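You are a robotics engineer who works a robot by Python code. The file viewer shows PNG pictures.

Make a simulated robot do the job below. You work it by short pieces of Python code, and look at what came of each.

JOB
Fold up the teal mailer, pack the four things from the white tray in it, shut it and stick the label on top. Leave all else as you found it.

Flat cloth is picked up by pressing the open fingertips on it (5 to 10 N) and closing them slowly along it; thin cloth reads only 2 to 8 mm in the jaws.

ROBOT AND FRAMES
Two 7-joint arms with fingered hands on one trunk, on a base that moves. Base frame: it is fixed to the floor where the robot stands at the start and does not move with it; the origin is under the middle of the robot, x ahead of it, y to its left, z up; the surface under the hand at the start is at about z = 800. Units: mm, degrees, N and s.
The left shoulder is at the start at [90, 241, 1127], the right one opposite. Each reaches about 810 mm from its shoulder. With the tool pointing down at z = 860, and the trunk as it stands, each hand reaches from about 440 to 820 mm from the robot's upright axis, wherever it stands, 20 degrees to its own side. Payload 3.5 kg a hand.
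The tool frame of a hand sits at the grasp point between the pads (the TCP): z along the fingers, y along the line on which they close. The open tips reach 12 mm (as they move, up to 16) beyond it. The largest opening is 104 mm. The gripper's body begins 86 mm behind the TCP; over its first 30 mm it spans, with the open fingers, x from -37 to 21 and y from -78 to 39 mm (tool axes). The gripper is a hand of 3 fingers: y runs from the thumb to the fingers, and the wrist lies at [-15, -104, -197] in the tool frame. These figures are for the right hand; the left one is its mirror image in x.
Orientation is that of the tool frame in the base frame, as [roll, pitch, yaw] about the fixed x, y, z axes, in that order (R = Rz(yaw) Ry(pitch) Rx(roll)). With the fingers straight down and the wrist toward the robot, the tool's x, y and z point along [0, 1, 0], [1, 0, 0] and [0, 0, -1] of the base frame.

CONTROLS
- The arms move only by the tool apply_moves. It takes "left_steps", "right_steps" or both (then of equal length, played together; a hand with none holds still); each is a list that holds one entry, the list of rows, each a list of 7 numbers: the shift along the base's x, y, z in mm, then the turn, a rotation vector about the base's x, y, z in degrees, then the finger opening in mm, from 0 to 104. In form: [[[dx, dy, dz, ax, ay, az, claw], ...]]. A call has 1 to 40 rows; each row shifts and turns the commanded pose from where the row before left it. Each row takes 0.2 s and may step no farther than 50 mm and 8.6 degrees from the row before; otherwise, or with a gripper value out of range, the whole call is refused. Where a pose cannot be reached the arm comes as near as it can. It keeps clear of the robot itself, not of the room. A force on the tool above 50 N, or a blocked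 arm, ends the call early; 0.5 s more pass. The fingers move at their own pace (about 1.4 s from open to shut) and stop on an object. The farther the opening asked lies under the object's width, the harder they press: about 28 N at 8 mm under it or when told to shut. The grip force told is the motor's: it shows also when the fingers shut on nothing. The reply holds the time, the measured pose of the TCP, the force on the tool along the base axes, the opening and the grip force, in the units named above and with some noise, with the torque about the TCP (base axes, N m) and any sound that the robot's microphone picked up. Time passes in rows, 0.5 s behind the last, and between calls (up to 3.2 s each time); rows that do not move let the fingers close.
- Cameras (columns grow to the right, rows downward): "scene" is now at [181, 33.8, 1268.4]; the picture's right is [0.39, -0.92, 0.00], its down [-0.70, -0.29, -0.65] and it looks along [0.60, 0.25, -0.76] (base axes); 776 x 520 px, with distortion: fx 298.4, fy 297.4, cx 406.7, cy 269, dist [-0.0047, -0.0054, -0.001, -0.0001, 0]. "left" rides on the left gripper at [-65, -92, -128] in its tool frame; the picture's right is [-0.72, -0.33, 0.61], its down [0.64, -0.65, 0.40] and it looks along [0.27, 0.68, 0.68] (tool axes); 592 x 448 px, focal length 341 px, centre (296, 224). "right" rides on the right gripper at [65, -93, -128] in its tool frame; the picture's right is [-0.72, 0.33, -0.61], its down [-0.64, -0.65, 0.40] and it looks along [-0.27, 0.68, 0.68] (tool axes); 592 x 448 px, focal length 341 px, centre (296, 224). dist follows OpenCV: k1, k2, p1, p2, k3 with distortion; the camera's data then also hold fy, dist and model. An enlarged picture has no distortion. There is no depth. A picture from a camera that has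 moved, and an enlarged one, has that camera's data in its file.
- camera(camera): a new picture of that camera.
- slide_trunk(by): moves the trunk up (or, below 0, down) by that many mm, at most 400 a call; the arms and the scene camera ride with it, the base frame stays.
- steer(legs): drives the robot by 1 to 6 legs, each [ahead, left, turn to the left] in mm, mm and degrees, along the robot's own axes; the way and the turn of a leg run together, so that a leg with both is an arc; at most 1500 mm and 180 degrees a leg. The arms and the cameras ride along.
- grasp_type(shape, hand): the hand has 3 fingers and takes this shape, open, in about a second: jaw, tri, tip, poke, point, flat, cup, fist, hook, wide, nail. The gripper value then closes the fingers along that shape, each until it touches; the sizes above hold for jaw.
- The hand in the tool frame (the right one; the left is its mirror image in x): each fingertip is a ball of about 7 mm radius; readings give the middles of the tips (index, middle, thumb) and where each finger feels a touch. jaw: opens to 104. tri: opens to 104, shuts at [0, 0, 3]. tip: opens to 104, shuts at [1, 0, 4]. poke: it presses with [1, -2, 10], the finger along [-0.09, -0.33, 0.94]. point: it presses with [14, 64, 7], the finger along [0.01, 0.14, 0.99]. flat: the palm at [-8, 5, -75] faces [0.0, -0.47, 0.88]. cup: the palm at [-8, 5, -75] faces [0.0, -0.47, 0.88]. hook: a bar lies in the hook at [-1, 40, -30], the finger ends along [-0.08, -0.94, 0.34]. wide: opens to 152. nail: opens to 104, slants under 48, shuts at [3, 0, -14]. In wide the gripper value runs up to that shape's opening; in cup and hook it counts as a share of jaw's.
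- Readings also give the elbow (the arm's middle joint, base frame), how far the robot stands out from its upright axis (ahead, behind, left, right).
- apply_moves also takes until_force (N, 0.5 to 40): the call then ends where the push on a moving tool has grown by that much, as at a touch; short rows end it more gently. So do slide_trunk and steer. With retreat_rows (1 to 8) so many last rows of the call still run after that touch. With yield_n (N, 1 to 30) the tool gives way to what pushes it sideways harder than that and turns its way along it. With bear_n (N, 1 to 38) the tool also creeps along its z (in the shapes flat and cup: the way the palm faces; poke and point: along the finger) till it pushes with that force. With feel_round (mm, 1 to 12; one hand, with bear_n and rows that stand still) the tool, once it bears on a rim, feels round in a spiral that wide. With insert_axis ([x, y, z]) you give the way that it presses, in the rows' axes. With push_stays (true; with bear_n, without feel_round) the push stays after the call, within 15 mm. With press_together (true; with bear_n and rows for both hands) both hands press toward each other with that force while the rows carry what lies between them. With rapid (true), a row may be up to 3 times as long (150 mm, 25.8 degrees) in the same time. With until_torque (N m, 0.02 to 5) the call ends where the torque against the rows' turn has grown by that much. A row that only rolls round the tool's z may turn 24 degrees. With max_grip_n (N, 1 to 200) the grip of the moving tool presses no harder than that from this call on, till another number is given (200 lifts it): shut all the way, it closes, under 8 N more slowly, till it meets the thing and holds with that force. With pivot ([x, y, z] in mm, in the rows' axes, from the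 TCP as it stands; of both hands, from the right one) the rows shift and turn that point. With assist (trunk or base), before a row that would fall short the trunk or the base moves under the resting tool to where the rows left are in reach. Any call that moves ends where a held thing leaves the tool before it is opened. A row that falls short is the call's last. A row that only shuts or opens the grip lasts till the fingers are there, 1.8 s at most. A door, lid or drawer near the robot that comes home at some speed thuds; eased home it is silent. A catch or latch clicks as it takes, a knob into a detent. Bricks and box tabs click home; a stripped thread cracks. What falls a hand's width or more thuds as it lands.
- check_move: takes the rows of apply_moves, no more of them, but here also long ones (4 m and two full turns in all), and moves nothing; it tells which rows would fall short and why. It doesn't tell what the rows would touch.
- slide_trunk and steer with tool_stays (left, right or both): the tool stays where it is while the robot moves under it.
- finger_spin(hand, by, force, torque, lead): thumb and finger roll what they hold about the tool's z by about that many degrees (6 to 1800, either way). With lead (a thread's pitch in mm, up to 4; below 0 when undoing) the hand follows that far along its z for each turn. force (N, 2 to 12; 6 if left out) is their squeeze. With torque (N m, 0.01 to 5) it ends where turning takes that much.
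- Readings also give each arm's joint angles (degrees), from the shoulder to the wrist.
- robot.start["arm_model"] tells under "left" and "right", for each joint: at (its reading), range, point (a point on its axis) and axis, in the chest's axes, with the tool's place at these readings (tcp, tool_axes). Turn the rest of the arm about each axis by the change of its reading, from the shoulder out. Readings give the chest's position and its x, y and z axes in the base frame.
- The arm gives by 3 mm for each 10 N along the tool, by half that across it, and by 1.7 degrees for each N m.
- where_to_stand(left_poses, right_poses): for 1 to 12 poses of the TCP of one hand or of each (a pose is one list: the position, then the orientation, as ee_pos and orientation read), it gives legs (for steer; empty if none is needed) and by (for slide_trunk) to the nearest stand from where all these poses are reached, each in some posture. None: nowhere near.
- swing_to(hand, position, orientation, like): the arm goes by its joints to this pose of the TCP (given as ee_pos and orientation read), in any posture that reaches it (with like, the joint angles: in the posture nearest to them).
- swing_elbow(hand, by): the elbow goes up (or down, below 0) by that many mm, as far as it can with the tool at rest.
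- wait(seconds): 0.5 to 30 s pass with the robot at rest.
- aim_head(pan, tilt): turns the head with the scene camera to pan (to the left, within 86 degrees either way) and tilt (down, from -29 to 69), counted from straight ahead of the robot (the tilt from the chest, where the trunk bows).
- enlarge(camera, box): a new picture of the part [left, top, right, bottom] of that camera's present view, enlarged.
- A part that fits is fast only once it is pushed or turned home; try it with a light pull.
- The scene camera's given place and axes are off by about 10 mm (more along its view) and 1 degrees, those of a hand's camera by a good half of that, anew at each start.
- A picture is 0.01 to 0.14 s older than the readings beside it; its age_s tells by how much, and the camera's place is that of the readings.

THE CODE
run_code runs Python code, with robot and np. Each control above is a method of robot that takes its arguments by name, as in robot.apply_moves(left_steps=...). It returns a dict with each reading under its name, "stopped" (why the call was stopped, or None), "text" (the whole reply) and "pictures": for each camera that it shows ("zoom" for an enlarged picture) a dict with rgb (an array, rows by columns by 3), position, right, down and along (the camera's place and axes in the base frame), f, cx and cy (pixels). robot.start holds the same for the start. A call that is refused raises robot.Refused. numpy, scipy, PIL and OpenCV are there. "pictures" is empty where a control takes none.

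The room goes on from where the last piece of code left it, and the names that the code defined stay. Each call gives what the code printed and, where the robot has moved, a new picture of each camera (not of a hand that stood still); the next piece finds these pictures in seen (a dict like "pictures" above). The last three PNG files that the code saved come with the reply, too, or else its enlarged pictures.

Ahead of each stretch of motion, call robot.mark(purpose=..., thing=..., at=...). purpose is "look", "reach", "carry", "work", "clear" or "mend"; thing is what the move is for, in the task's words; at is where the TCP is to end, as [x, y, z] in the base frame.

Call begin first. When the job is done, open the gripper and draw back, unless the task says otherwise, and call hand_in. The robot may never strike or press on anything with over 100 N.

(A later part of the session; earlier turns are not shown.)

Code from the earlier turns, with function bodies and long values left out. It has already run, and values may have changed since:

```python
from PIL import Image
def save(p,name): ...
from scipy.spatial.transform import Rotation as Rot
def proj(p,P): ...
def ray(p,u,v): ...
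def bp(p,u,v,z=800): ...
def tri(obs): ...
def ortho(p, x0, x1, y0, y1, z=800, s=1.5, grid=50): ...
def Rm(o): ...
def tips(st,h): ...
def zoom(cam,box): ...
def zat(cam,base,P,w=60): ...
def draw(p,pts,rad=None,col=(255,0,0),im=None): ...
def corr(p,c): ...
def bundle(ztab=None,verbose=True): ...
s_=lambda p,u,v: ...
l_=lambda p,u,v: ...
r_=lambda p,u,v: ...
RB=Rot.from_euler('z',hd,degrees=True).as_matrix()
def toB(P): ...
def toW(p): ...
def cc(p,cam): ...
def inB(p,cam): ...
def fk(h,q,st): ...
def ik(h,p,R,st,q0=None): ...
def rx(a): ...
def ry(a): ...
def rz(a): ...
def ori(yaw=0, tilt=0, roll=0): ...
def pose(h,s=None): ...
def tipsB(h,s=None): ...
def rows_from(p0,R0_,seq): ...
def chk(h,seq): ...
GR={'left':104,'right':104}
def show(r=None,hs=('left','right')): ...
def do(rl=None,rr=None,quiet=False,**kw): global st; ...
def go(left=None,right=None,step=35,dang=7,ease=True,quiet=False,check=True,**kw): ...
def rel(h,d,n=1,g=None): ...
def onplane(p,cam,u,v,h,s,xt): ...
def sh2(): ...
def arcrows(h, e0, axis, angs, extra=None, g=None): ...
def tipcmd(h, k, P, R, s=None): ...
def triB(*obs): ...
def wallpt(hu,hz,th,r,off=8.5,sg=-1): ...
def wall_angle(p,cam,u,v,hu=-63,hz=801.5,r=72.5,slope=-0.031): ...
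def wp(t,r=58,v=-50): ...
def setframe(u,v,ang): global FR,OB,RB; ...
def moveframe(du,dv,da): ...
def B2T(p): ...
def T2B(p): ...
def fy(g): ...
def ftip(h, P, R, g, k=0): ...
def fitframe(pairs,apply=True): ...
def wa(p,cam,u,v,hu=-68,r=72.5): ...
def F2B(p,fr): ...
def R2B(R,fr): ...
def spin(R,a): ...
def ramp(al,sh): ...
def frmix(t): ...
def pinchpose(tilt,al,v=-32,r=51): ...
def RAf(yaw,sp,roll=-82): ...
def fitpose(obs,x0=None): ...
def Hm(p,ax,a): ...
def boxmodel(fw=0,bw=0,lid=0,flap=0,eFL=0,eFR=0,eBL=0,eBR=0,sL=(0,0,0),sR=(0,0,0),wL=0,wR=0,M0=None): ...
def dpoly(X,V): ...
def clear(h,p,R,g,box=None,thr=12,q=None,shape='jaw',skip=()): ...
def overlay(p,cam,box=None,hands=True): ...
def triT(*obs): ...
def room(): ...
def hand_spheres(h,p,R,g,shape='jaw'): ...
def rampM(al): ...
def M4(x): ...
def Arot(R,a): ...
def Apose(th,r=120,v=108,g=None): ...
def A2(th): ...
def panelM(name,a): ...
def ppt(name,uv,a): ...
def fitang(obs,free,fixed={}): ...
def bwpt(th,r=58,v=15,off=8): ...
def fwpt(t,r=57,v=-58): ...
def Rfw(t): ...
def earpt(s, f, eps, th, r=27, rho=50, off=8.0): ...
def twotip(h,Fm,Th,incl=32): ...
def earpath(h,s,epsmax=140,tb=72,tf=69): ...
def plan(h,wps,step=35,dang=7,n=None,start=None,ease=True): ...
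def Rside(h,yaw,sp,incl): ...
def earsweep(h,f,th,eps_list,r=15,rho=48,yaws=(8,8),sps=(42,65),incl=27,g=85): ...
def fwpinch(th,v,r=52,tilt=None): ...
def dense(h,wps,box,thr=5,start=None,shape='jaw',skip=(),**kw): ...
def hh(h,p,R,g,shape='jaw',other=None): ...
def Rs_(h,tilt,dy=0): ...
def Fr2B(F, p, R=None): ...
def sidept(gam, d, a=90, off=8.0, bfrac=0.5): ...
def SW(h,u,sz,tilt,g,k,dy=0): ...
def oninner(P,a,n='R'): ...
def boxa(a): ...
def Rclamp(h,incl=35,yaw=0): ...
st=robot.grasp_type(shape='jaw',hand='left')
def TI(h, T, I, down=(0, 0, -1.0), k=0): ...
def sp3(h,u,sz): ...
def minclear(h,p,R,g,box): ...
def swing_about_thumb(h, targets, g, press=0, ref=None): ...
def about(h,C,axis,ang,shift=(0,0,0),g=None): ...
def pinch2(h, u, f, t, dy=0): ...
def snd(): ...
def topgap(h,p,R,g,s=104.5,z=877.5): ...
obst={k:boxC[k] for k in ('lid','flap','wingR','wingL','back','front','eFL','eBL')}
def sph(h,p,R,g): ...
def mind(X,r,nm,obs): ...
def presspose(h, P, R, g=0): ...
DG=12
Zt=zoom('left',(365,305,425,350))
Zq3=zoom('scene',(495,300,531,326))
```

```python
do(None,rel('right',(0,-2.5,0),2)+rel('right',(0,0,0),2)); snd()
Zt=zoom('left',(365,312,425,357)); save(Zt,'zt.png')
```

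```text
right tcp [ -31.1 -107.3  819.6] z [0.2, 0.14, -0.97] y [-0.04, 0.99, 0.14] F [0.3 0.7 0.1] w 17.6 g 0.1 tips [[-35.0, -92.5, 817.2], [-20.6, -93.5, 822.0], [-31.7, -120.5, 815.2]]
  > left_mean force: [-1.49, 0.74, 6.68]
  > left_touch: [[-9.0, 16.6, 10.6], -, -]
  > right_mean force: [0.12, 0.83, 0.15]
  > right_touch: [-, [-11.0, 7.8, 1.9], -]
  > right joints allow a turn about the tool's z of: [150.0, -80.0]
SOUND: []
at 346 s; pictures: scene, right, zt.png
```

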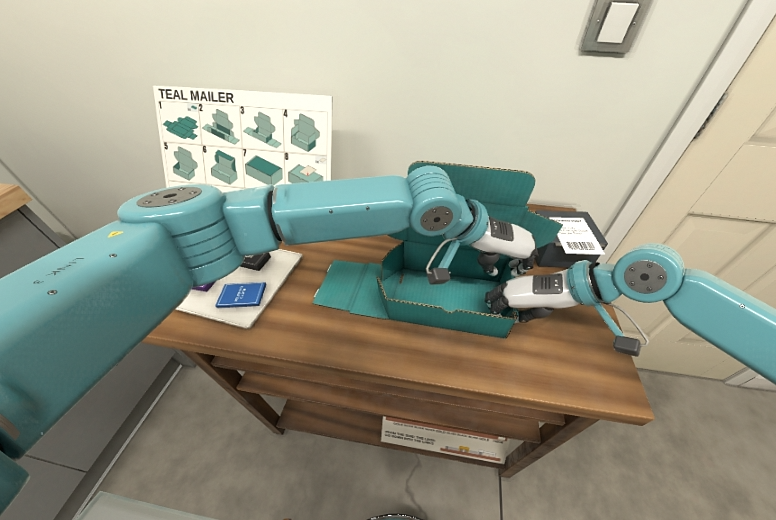

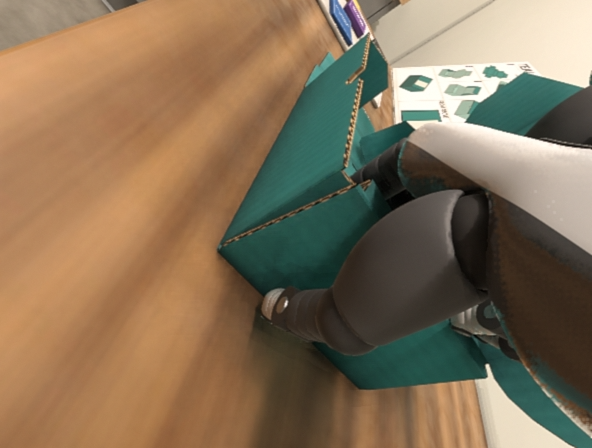

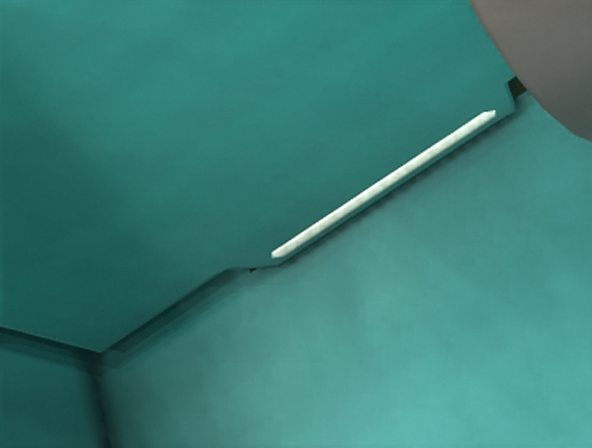

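```python
do(None,rel('right',(0,-0.9,0),1)+rel('right',(0,0,0),2),quiet=True)
Zt0=zoom('left',(365,312,425,357)); save(Zt0,'zt0.png')
do(rel('left',(-1,2,-21),8)+rel('left',(0,0,0),2),None,until_force=30); snd(); show(hs=('right',))
Zt=zoom('left',(365,312,425,357)); save(Zt,'zt.png')
Zq3=zoom('scene',(495,300,531,326)); save(Zq3,'zq3.png')
```

```text
left tcp [ 20.  -86.8 880.1] z [0.35, -0.16, -0.92] y [0.2, -0.95, 0.24] F [ 2.4 -5.4 29.9] w 20.6 g 0.0 tips [[18.5, -109.8, 878.0], [34.1, -100.9, 886.3], [17.2, -69.8, 873.4]]
  > left_mean force: [-0.31, -3.2, 31.56]
  > left_touch: [[-7.6, 16.2, 6.4], [7.9, 16.0, 10.4], -]
  > right_mean force: [0.55, 1.0, -0.27]
  > right_touch: [-, [-10.9, 8.1, 1.9], -]
  > left joints allow a turn about the tool's z of: [70.0, -110.0]
SOUND: []
right tcp [ -32.  -107.4  819.6] z [0.2, 0.14, -0.97] y [-0.04, 0.99, 0.13] F [-0.4 -0.2 -0.8] w 17.6 g 0.1 tips [[-35.9, -92.7, 817.2], [-21.5, -93.6, 822.0], [-32.6, -120.7, 815.2]]
  > left_mean force: [-0.31, -3.2, 31.56]
  > left_touch: [[-7.6, 16.2, 6.4], [7.9, 16.0, 10.4], -]
  > right_mean force: [0.55, 1.0, -0.27]
  > right_touch: [-, [-10.9, 8.1, 1.9], -]
  > left joints allow a turn about the tool's z of: [70.0, -110.0]
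at 349 s; pictures: scene, left, zt0.png, zt.png, zq3.png
```

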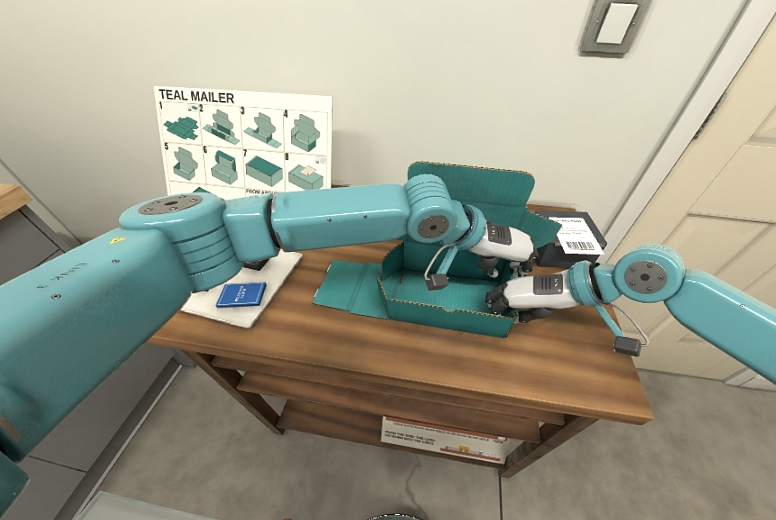

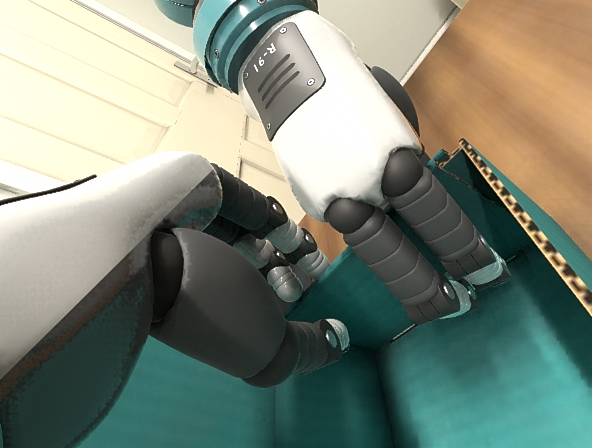

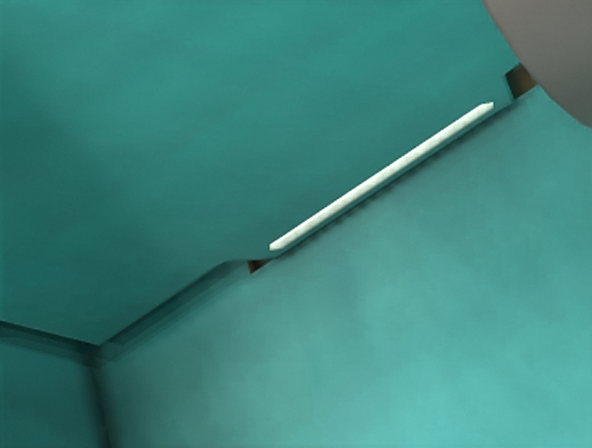

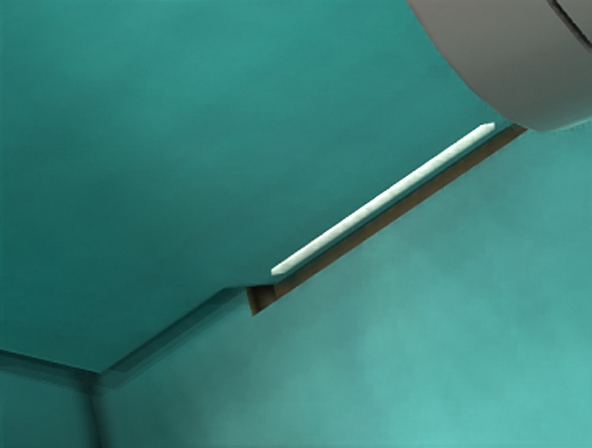

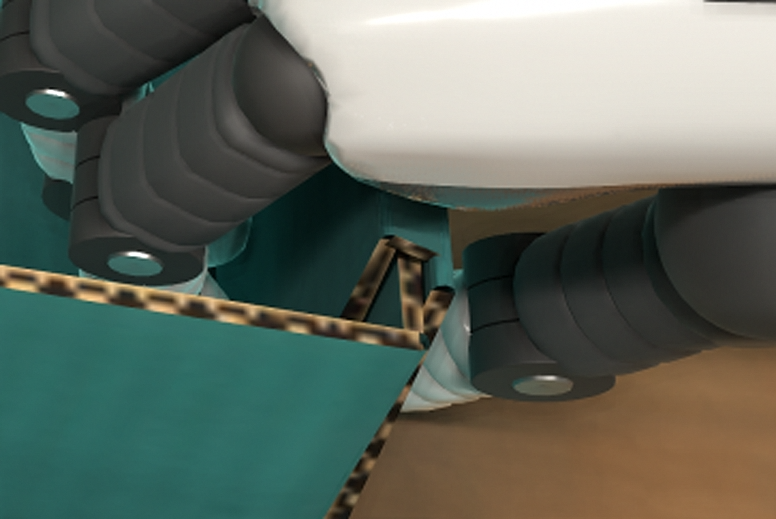

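```python
do(None,rel('right',(0,2.5,0),2,g=0)+rel('right',(0,0,0),2,g=0),max_grip_n=8,quiet=True)
pl,Rl=pose('left'); Fl=np.array(st['left_ft_force'])@RB
do(rel('left',(0.5,-2,31),5),None)
show(hs=('right',))
Zq3=zoom('scene',(495,300,531,326)); save(Zq3,'zq3.png')
Zl=zoom('left',(260,200,460,351)); save(Zl,'zl.png')
```

```text
left tcp [ 21.3 -83.  890. ] z [0.33, -0.12, -0.94] y [0.21, -0.96, 0.2] F [-1.  -0.3 -0.3] w 19.8 g 0.0 tips [[20.2, -99.0, 888.0], [36.1, -96.7, 893.1], [18.1, -65.7, 884.1]]
  > right_touch: [[5.3, 6.1, 3.5], [-11.4, 6.8, 2.5], [1.5, -5.1, 3.7]]
  > left joints allow a turn about the tool's z of: [70.0, -140.0]
right tcp [ -30.6 -104.2  819.2] z [0.2, 0.14, -0.97] y [-0.04, 0.99, 0.14] F [0.3 0.3 0.6] w 9.0 g 8.1 tips [[-35.7, -94.4, 815.3], [-19.4, -90.4, 820.5], [-29.3, -113.1, 815.8]]
  > right_touch: [[5.3, 6.1, 3.5], [-11.4, 6.8, 2.5], [1.5, -5.1, 3.7]]
  > left joints allow a turn about the tool's z of: [70.0, -140.0]
at 352 s; pictures: scene, right, left, zq3.png, zl.png
```

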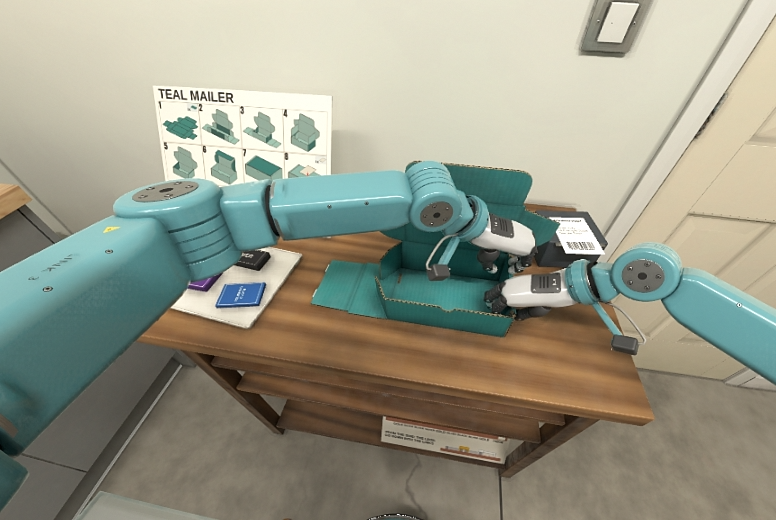

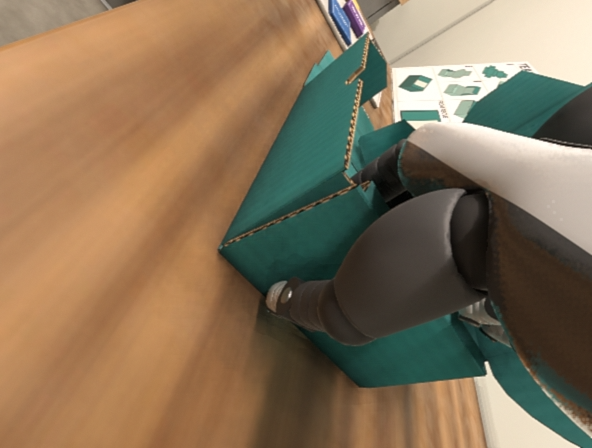

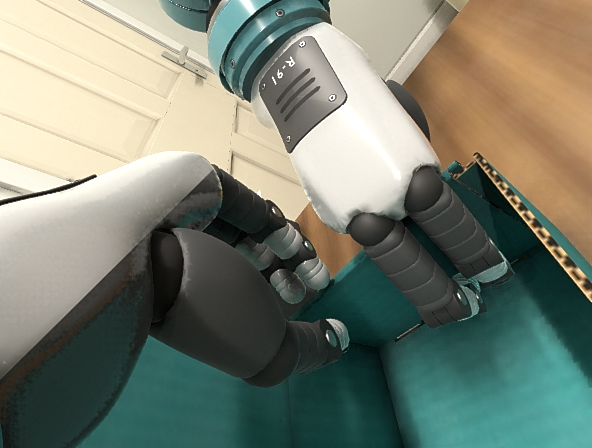

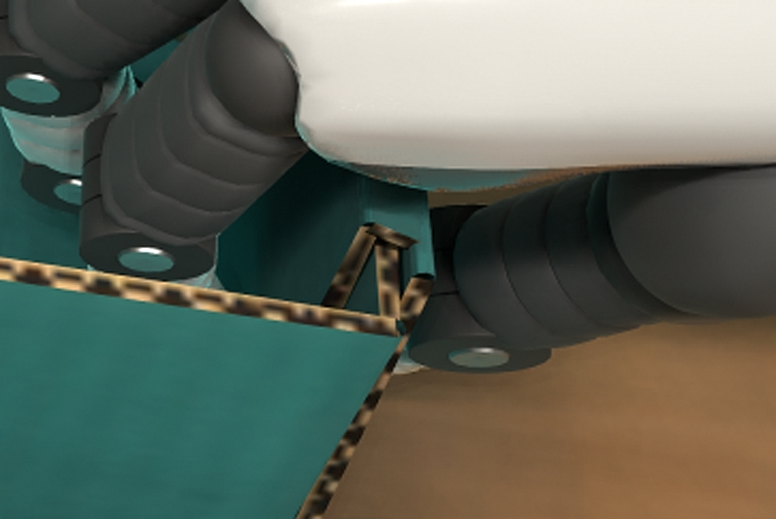

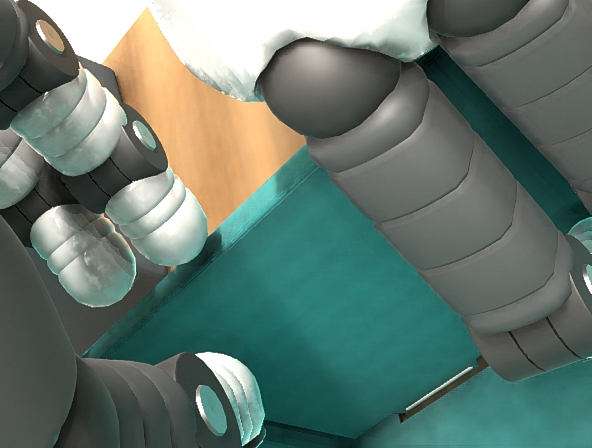

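```python
q=inB(Zl,'left')
for uv in [(325,168),(240,235),(150,307)]: print('inner edge',bp(q,*uv,z=877.3))
for uv in [(300,150),(215,228)]: print('outer silhouette',bp(q,*uv,z=877.5))
print('slot corner',bp(q,402,423,z=802))
print('index in picture', proj(q,tipsB('left')[0]))
```

```text
inner edge [ -8.4 -99.6 877.3]
inner edge [ 14.8 -99.9 877.3]
inner edge [  44.3 -100.1  877.3]
outer silhouette [  -3.9 -106.3  877.5]
outer silhouette [  21.2 -105.1  877.5]
slot corner [ 53.6 -94.3 802. ]
index in picture [174.6 238.4]
at 352 s; pictures: none, as the robot has not moved
```

```python
Rp=ori(-78,5,17); pp=ftip('left',(20,-100.6,887),Rp,20,0)
print(hh('left',pp-[0,0,6],Rp,20),mind(*sph('left',pp-[0,0,6],Rp,20),obst))
go(left=[(pp,Rp,20)],step=5,dang=4,quiet=True)
do(rel('left',(0,1,-10),4)+rel('left',(0,0,0),1),None,until_force=14)
do(None,rel('right',(0,1.5,0),2,g=19)+rel('right',(0,0,0),2,g=19))
Zt0=zoom('left',(350,290,450,365)); save(Zt0,'zt0.png')
do(rel('left',(-0.5,2,-17),7)+rel('left',(0,0,0),2),None,until_force=26); snd(); show(hs=('right',))
Zt=zoom('left',(350,290,450,365)); save(Zt,'zt.png')
Zq3=zoom('scene',(495,300,531,326)); save(Zq3,'zq3.png')
```

```text
(17, 'idx3', 'palm1') (np.float64(16.31951783915065), 'wingR:mid2')
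left tcp [ 19.5 -82.9 887. ] z [0.31, -0.03, -0.95] y [0.21, -0.97, 0.1] F [ 0.7 -1.2  9.8] w 21.0 g 0.0 tips [[18.5, -100.6, 883.0], [34.4, -96.8, 888.3], [16.8, -65.0, 882.8]]
  > left_touch: [[-8.8, 17.4, 11.5], -, -]
  > right_touch: [[4.7, 5.0, 2.2], [-10.2, 7.0, 2.1], [0.9, -3.5, 3.0]]
  > left joints allow a turn about the tool's z of: [60.0, -100.0]
right tcp [ -30.6 -104.7  819.5] z [0.2, 0.14, -0.97] y [-0.04, 0.99, 0.14] F [ 0.3  1.7 -0.5] w 16.9 g 0.0 tips [[-35.0, -89.8, 816.4], [-19.8, -90.5, 820.2], [-28.9, -118.3, 814.6]]
  > left_mean force: [0.54, -1.06, 10.3]
  > left_touch: [[-8.8, 17.9, 11.3], [6.8, 15.3, 12.0], -]
  > right_mean force: [0.94, 0.88, 0.0]
  > right_touch: [-, [-12.2, 9.2, 2.3], -]
  > right joints allow a turn about the tool's z of: [150.0, -70.0]
left tcp [ 20.3 -83.2 885.7] z [0.32, -0.06, -0.94] y [0.2, -0.97, 0.13] F [ 1.8 -0.7 31.1] w 21.6 g 0.0 tips [[18.8, -101.1, 883.6], [35.1, -97.1, 887.7], [17.6, -65.4, 881.0]]
  > left_mean force: [0.51, -1.06, 31.85]
  > left_touch: [[-9.4, 17.4, 10.8], -, -]
  > right_mean force: [0.29, 0.89, -0.48]
  > right_touch: [-, [-11.5, 8.4, 1.3], -]
  > left joints allow a turn about the tool's z of: [60.0, -100.0]
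SOUND: []
right tcp [ -32.8 -104.6  819.9] z [0.2, 0.14, -0.97] y [-0.04, 0.99, 0.14] F [0.8 0.2 0.5] w 17.2 g 0.0 tips [[-37.1, -89.7, 816.8], [-21.2, -89.6, 821.2], [-31.0, -118.3, 815.0]]
  > left_mean force: [0.51, -1.06, 31.85]
  > left_touch: [[-9.4, 17.4, 10.8], -, -]
  > right_mean force: [0.29, 0.89, -0.48]
  > right_touch: [-, [-11.5, 8.4, 1.3], -]
  > left joints allow a turn about the tool's z of: [60.0, -100.0]
at 359 s; pictures: scene, right, left, zt0.png, zt.png, zq3.png
```

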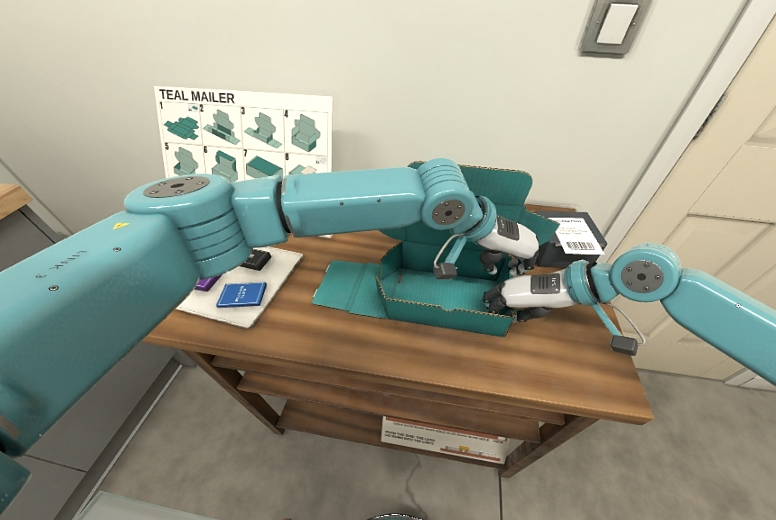

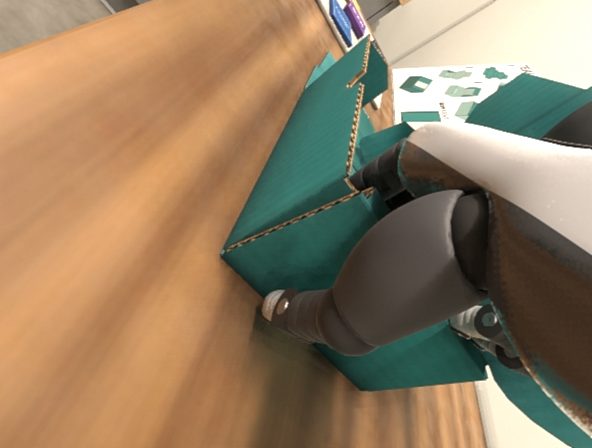

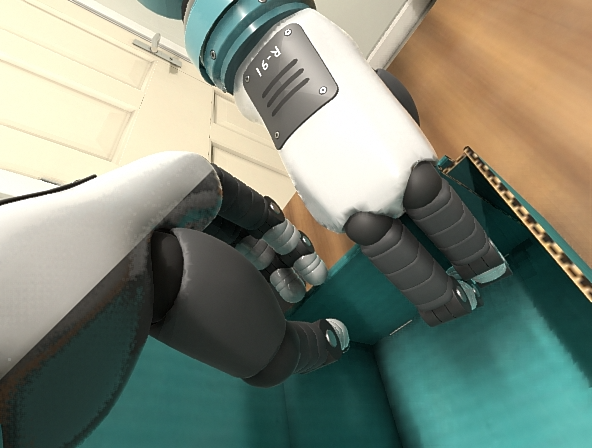

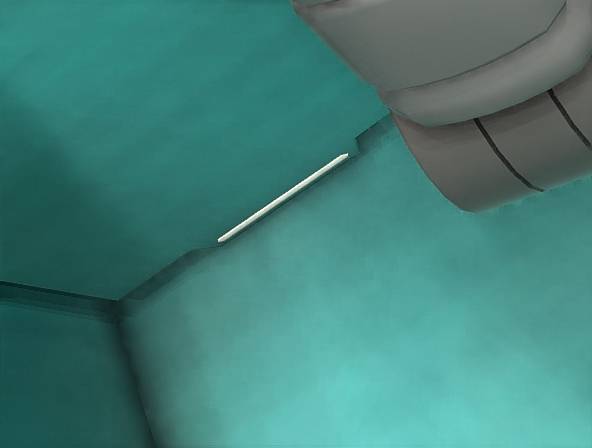

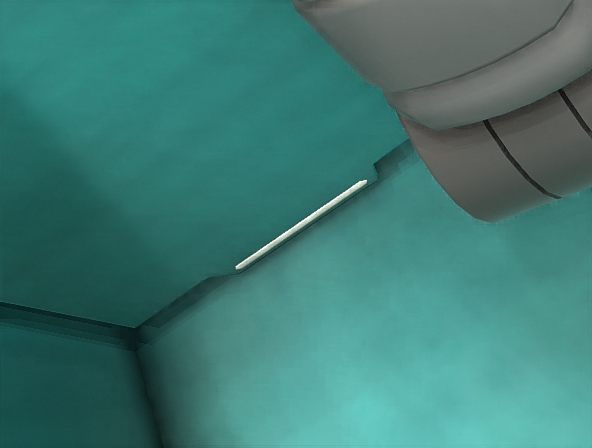

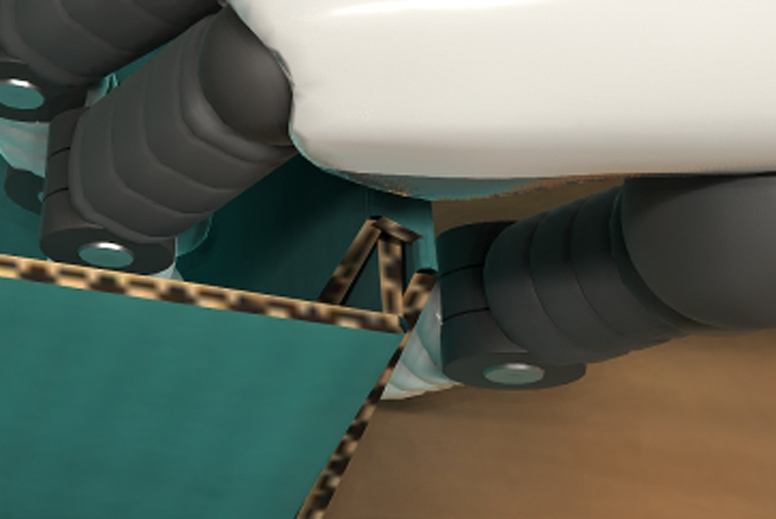

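```python
show()
S=robot.camera(camera='scene')['pictures']['scene']
L=robot.camera(camera='left')['pictures']['left']
Rr=robot.camera(camera='right')['pictures']['right']
save(L,'l.png'); save(Rr,'r.png')
z=zoom('left',(350,290,450,365)); save(z,'z.png')
print(GR,DG)
```

```text
left tcp [ 20.3 -83.2 885.7] z [0.32, -0.06, -0.94] y [0.2, -0.97, 0.13] F [ 1.8 -0.7 31.1] w 21.6 g 0.0 tips [[18.8, -101.1, 883.6], [35.1, -97.1, 887.7], [17.6, -65.4, 881.0]]
right tcp [ -32.8 -104.6  819.9] z [0.2, 0.14, -0.97] y [-0.04, 0.99, 0.14] F [0.8 0.2 0.5] w 17.2 g 0.0 tips [[-37.1, -89.7, 816.8], [-21.2, -89.6, 821.2], [-31.0, -118.3, 815.0]]
  > left_mean force: [0.51, -1.06, 31.85]
  > left_touch: [[-9.4, 17.4, 10.8], -, -]
  > right_mean force: [0.29, 0.89, -0.48]
  > right_touch: [-, [-11.5, 8.4, 1.3], -]
  > left joints allow a turn about the tool's z of: [60.0, -100.0]
{'left': 20.0, 'right': 19.0} 12
at 359 s; pictures: l.png, r.png, z.png
```

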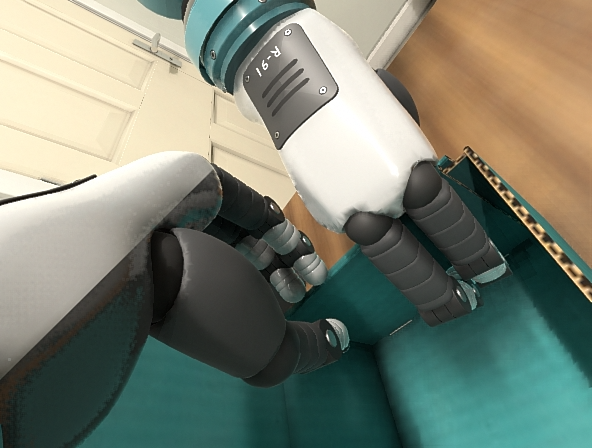

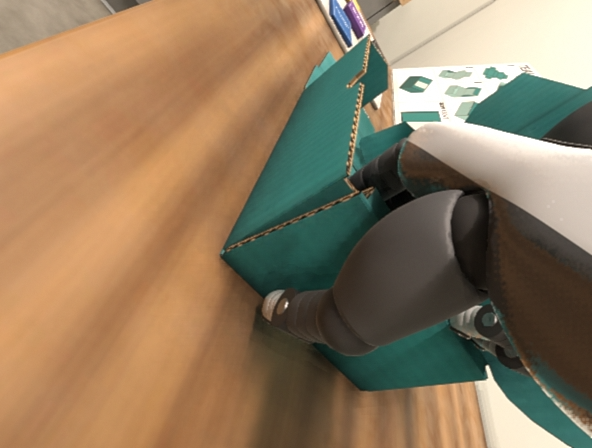

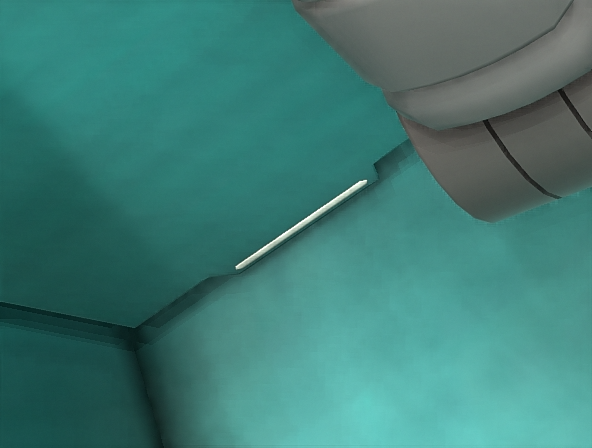

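```python
robot.mark(purpose='work',thing='teal mailer: right inner wall tabs into their slots',at=[float(x) for x in toW(np.array([-32.8,-109.6,820]))])
do(None,rel('right',(0,-4.5,0),5)+rel('right',(0,0,0),2),until_force=18); snd()
show(st,['left'])
z=zoom('left',(350,290,450,365)); save(z,'z.png')
```

```text
right tcp [ -33.3 -108.1  821.3] z [0.2, 0.14, -0.97] y [-0.04, 0.99, 0.14] F [ 0.7  1.4 -0.5] w 16.7 g 0.0 tips [[-37.6, -93.1, 818.2], [-21.9, -93.4, 822.8], [-31.5, -121.7, 816.4]]
  > left_mean force: [-0.22, -1.1, 31.31]
  > left_touch: [[-8.9, 19.4, 11.6], -, -]
  > right_mean force: [0.5, 1.19, -0.52]
  > right_touch: [-, [-11.4, 8.9, 2.3], -]
  > right joints allow a turn about the tool's z of: [150.0, -110.0]
SOUND: []
left tcp [ 19.5 -85.  886.4] z [0.32, -0.06, -0.94] y [0.2, -0.97, 0.13] F [-0.4 -0.8 31.6] w 20.2 g 0.0 tips [[18.7, -103.9, 882.4], [34.3, -98.9, 888.5], [16.7, -66.6, 881.2]]
  > left_mean force: [-0.22, -1.1, 31.31]
  > left_touch: [[-8.9, 19.4, 11.6], -, -]
  > right_mean force: [0.5, 1.19, -0.52]
  > right_touch: [-, [-11.4, 8.9, 2.3], -]
  > right joints allow a turn about the tool's z of: [150.0, -110.0]
at 361 s; pictures: scene, z.png
```

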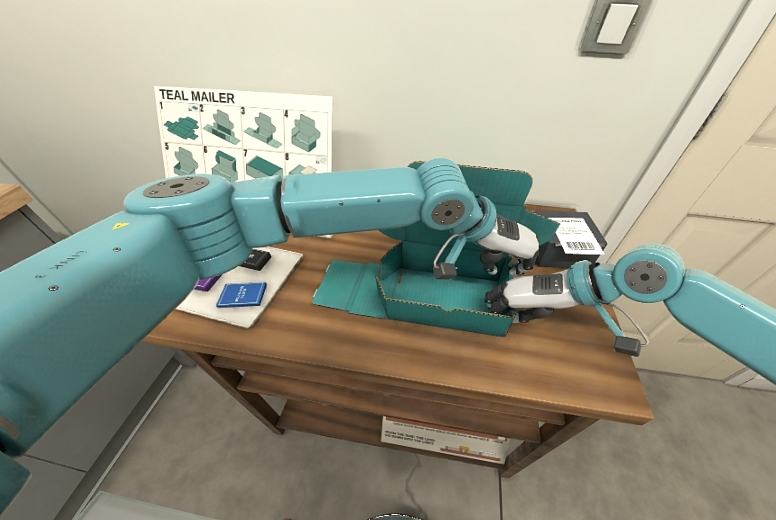

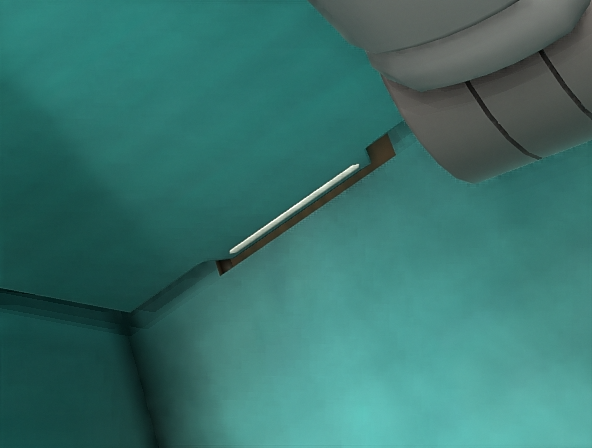

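```python
z1=zoom('right',(325,160,405,220)); save(z1,'z1.png')
z2=zoom('left',(415,130,515,205)); save(z2,'z2.png')
z3=zoom('left',(250,215,370,305)); save(z3,'z3.png')
r=robot.camera(camera='left'); print(r.keys()); print(r['text'])
```

```text
dict_keys(['stopped', 'text', 'taken', 'pictures'])
taken
at 361 s; pictures: z1.png, z2.png, z3.png
```

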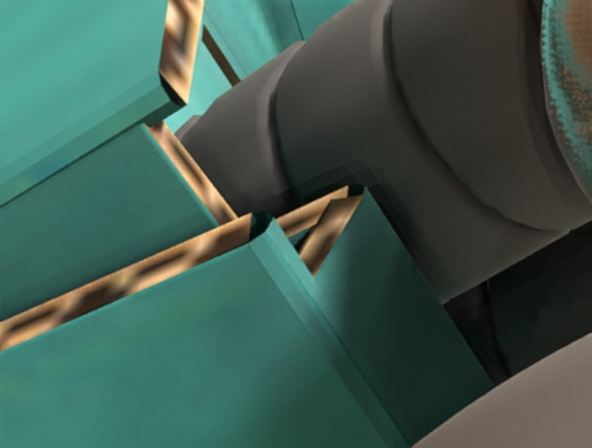

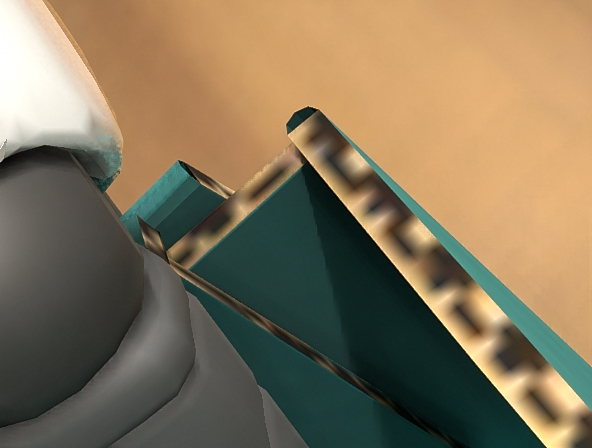

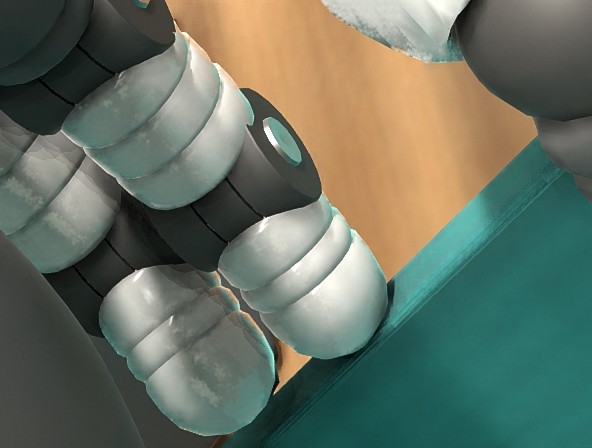

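```python
rs=[robot.wait(seconds=0.5) for _ in range(8)]
st=rs[-1]
print(st['left_touch'], st['left_fingertips'] if 'left_fingertips' in st else [k for k in st if 'tip' in k])
def avg(rs,h):
    P=np.mean([pose(h,r)[0] for r in rs],0); R=Rot.from_matrix([pose(h,r)[1] for r in rs]).mean().as_matrix()
    T=np.mean([tipsB(h,r) for r in rs],0)
    return P,R,T
for h in ('left','right'):
    P,R,T=avg(rs,h); print(h,P,T.round(1).tolist())
    for k in range(3):
        t=[r[h+'_touch'][k] for r in rs if r[h+'_touch'][k] is not None and len(np.ravel(r[h+'_touch'][k]))==3]
        if t: C=P+R@np.mean(t,0); print(' touch',k,len(t),C,'off',C-T[k],np.std(t,0))
    F=np.mean([np.array(r[h+'_ft_force'])@RB for r in rs],0); M=np.mean([np.array(r[h+'_ft_torque'])@RB for r in rs],0); print(' F',F,'M',M.round(3).tolist())
```

```text
[[-10.0, 17.3, 10.8], None, None] [[-6.0, 16.7, 4.3], [11.0, 16.8, 3.7], [0.2, -19.1, 2.9]]
left [ 20.9 -83.7 886. ] [[19.9, -101.5, 882.6], [35.8, -97.6, 888.0], [18.1, -65.3, 880.8]]
 touch 0 8 [  18.9 -103.8  874.7] off [-1.  -2.3 -7.9] [0.4 1.1 0.6]
 F [ 0.6 -0.7 31.7] M [-0.629, 0.044, 0.011]
right [ -33.3 -107.9  821.3] [[-37.6, -92.9, 818.2], [-22.7, -92.9, 822.7], [-31.5, -121.5, 816.4]]
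 touch 1 8 [-21.8 -98.7 822.7] off [ 0.9 -5.8  0. ] [0.8 0.7 0.4]
 F [ 0.1  1.6 -0.6] M [-0.005, 0.002, 0.034]
at 366 s; pictures: scene
```

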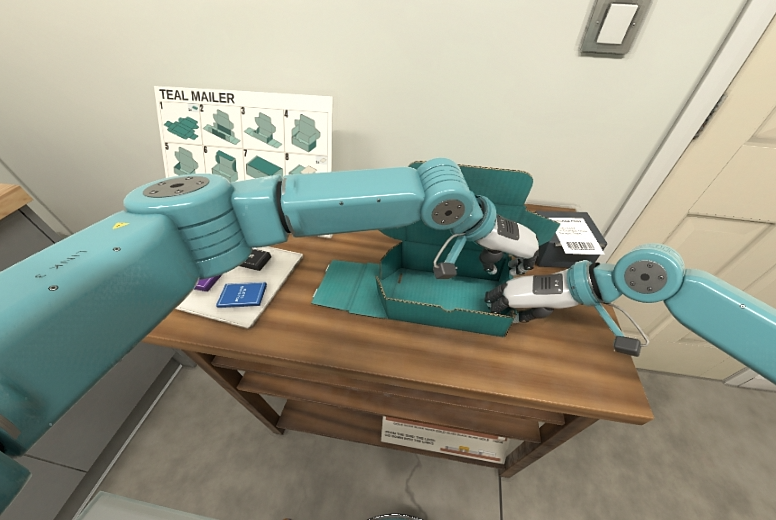

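```python
Lp=robot.camera(camera='left')['pictures']['left']; Rp=robot.camera(camera='right')['pictures']['right']
zt=zoom('left',(350,290,450,365))
za=zoom('right',(195,225,275,285)); zb=zoom('right',(335,345,415,405)); zc=zoom('right',(440,335,520,395))
q=inB(z3,'left'); P,R,T=avg(rs,'left'); print(q['position'],proj(q,T))
im=np.vstack([np.hstack([za['rgb'],zb['rgb']]),np.hstack([zc['rgb'],zt['rgb']])]); Image.fromarray(im.astype('uint8')).save('m.png'); print(im.shape, za['rgb'].shape)
```

```text
[-100.2   -7.8  983.6] [[343.9 306.4]
 [227.  397.8]
 [425.7 634.6]]
(896, 1184, 3) (448, 592, 3)
at 366 s; pictures: m.png
```

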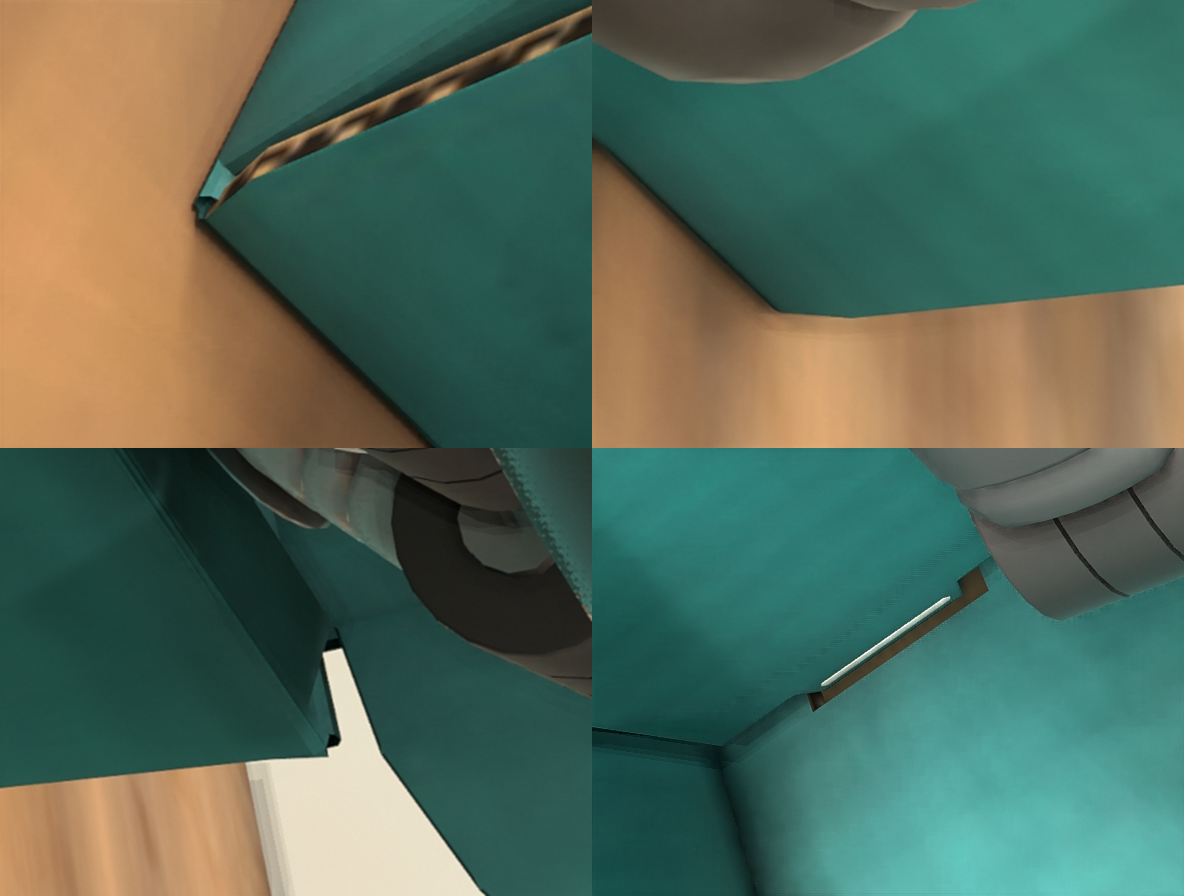

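```python
zd=zoom('right',(425,285,515,353)); save(zd,'z.png')
q=inB(zd,'right'); print(q['position'],proj(q,T))
print(fitang([('base',(-68,-108.3),('right',za,198,212)),('sideR',(68,-182),('right',zc,330,300)),('stripR',(64,-188),('right',zc,325,165)),('stripR',(-64,-188),('right',z1,357,192)),('sideR',(-68,-182),('right',z1,262,222)),('base',(64,-108.3),('right',zb,186,310)),
 ('base',(48.5,-100),('left',zt,222,263)),('base',(21,-100),('left',zt,396,140)),('sideR',(-68,-182),('left',z2,183,166)),('front',(-140,-106),('left',z2,302,118))],dict(yaw=3,du=0,dv=0,sR=90,tR=60,fw=81)))
```

```text
[-117.4 -217.4  917.6] [[ 236.1  219.5]
 [ 384.3  297.6]
 [ 151.1 -136. ]]
{'yaw': 4.9, 'du': -4.4, 'dv': 2.7, 'sR': 91.8, 'tR': 46.1, 'fw': 83.8} res [2.3 2.6 2.6 3.1 2.6 1.1 2.2 1.8 3.6 1.3]
{'yaw': 4.9, 'du': -4.4, 'dv': 2.7, 'sR': 91.8, 'tR': 46.1, 'fw': 83.8}
at 366 s; pictures: z.png
```

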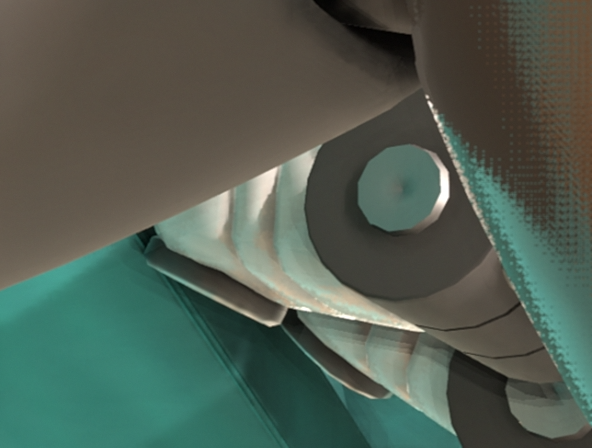

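```python
robot.mark(purpose='work',thing='teal mailer: press the right inner wall top down',at=[float(x) for x in toW(np.array([20,-78.5,884]))])
do(None,rel('right',(0,2.4,0),2,g=9),max_grip_n=3)
do(rel('left',(0,0,28),3)+rel('left',(-0.5,5,0),1)+rel('left',(0,0,0),1),None); snd(); show(st,['right'])
z=zoom('left',(350,290,450,365)); zd=zoom('right',(425,285,515,353))
Image.fromarray(np.hstack([z['rgb'],zd['rgb']]).astype('uint8')).save('m.png')
```

```text
right tcp [ -32.6 -106.2  822.1] z [0.2, 0.14, -0.97] y [-0.04, 0.99, 0.14] F [0.5 0.7 0.2] w 15.5 g 3.1 tips [[-37.9, -92.4, 819.2], [-22.3, -90.9, 823.6], [-31.3, -116.3, 818.9]]
  > left_touch: [[-8.5, 19.8, 12.2], -, -]
  > right_touch: [[5.8, 7.4, 2.6], -, [1.0, -3.5, 2.9]]
  > right joints allow a turn about the tool's z of: [150.0, -100.0]
STOPPED: stopped in row 3 (right hand): the held thing left the tool; the commanded pose is now the measured one
left tcp [ 21.8 -82.2 886.5] z [0.32, -0.05, -0.95] y [0.21, -0.97, 0.12] F [ 1.4 -0.7  1.8] w 19.3 g 0.0 tips [[20.4, -100.8, 880.5], [37.0, -97.0, 888.2], [18.9, -63.8, 881.5]]
  > left_touch: [[-8.8, 14.9, 10.0], -, -]
  > right_touch: [[5.6, 7.1, 3.3], [-12.3, 8.4, 1.1], -]
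  > left joints allow a turn about the tool's z of: [60.0, -110.0]
  > stopped in row 3 (right hand): the held thing left the tool; the commanded pose is now the measured one
SOUND: []
STOPPED: stopped in row 3 (right hand): the held thing left the tool; the commanded pose is now the measured one
right tcp [ -30.  -106.3  819.2] z [0.2, 0.14, -0.97] y [-0.04, 0.99, 0.14] F [ 0.3  0.4 -0.9] w 14.9 g 3.0 tips [[-35.4, -92.6, 816.3], [-19.8, -91.0, 820.7], [-28.8, -116.4, 816.0]]
  > left_touch: [[-8.8, 14.9, 10.0], -, -]
  > right_touch: [[5.6, 7.1, 3.3], [-12.3, 8.4, 1.1], -]
  > left joints allow a turn about the tool's z of: [60.0, -110.0]
  > stopped in row 3 (right hand): the held thing left the tool; the commanded pose is now the measured one
at 368 s; pictures: scene, right, m.png
```

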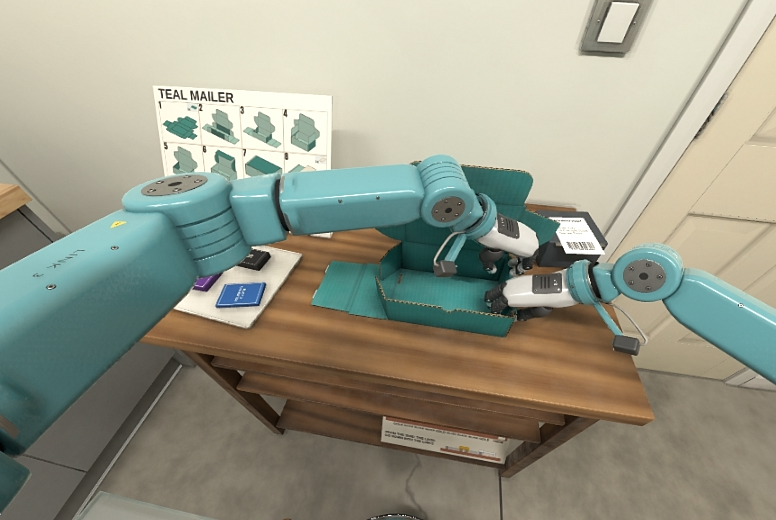

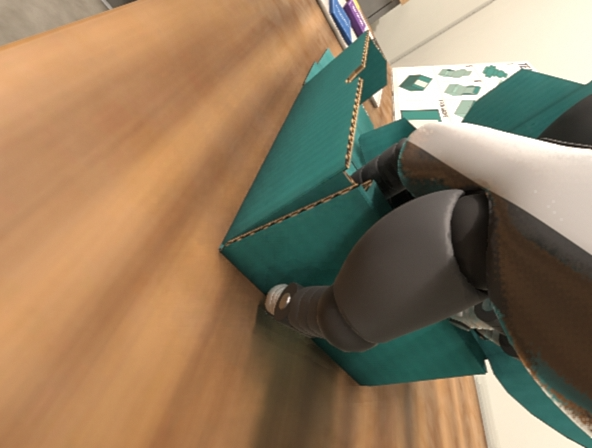

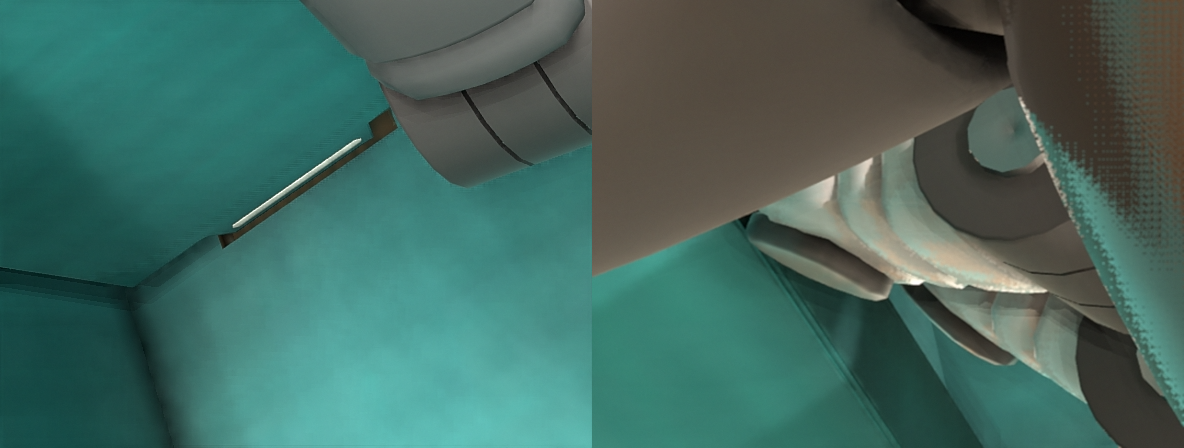

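```python
do(rel('left',(0,1,5),1)+rel('left',(-0.7,4.5,1),1)+rel('left',(0,0,0),1),None); 
zd=zoom('right',(425,285,515,353))
do(rel('left',(0,0,-8),3)+rel('left',(0,0,-24),8),None,until_force=32); snd(); show(st,['right'])
z=zoom('left',(350,290,450,365)); ze=zoom('right',(425,285,515,353))
Image.fromarray(np.hstack([zd['rgb'],ze['rgb']]).astype('uint8')).save('m.png'); save(z,'z.png')
```

```text
left tcp [ 21.6 -75.7 893.8] z [0.31, -0.04, -0.95] y [0.21, -0.97, 0.11] F [-0.1  0.4  0.6] w 21.1 g 0.0 tips [[20.5, -93.4, 890.9], [36.7, -90.5, 895.3], [18.7, -57.2, 888.9]]
  > right_touch: [[4.8, 7.8, 3.1], [-12.0, 8.0, 2.9], [1.3, -3.7, 2.5]]
  > left joints allow a turn about the tool's z of: [70.0, -140.0]
left tcp [ 19.9 -75.9 861.5] z [0.31, -0.04, -0.95] y [0.21, -0.97, 0.11] F [-0.3  1.2  2.4] w 21.2 g 0.1 tips [[18.8, -93.7, 858.6], [34.4, -89.4, 862.6], [16.9, -57.4, 856.6]]
  > left_touch: [-, [9.4, 41.7, -7.8], -]
  > right_touch: [[5.9, 7.3, 3.4], -, [0.1, -6.2, 1.9]]
  > left joints allow a turn about the tool's z of: [60.0, -100.0]
SOUND: []
right tcp [ -29.9 -106.6  818.7] z [0.2, 0.14, -0.97] y [-0.04, 0.99, 0.14] F [ 0.6 -1.9  0.7] w 14.8 g 3.3 tips [[-35.3, -92.9, 815.8], [-19.7, -91.3, 820.2], [-29.1, -118.6, 814.9]]
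  > left_touch: [-, [9.4, 41.7, -7.8], -]
  > right_touch: [[5.9, 7.3, 3.4], -, [0.1, -6.2, 1.9]]
  > left joints allow a turn about the tool's z of: [60.0, -100.0]
at 372 s; pictures: scene, left, m.png, z.png
```

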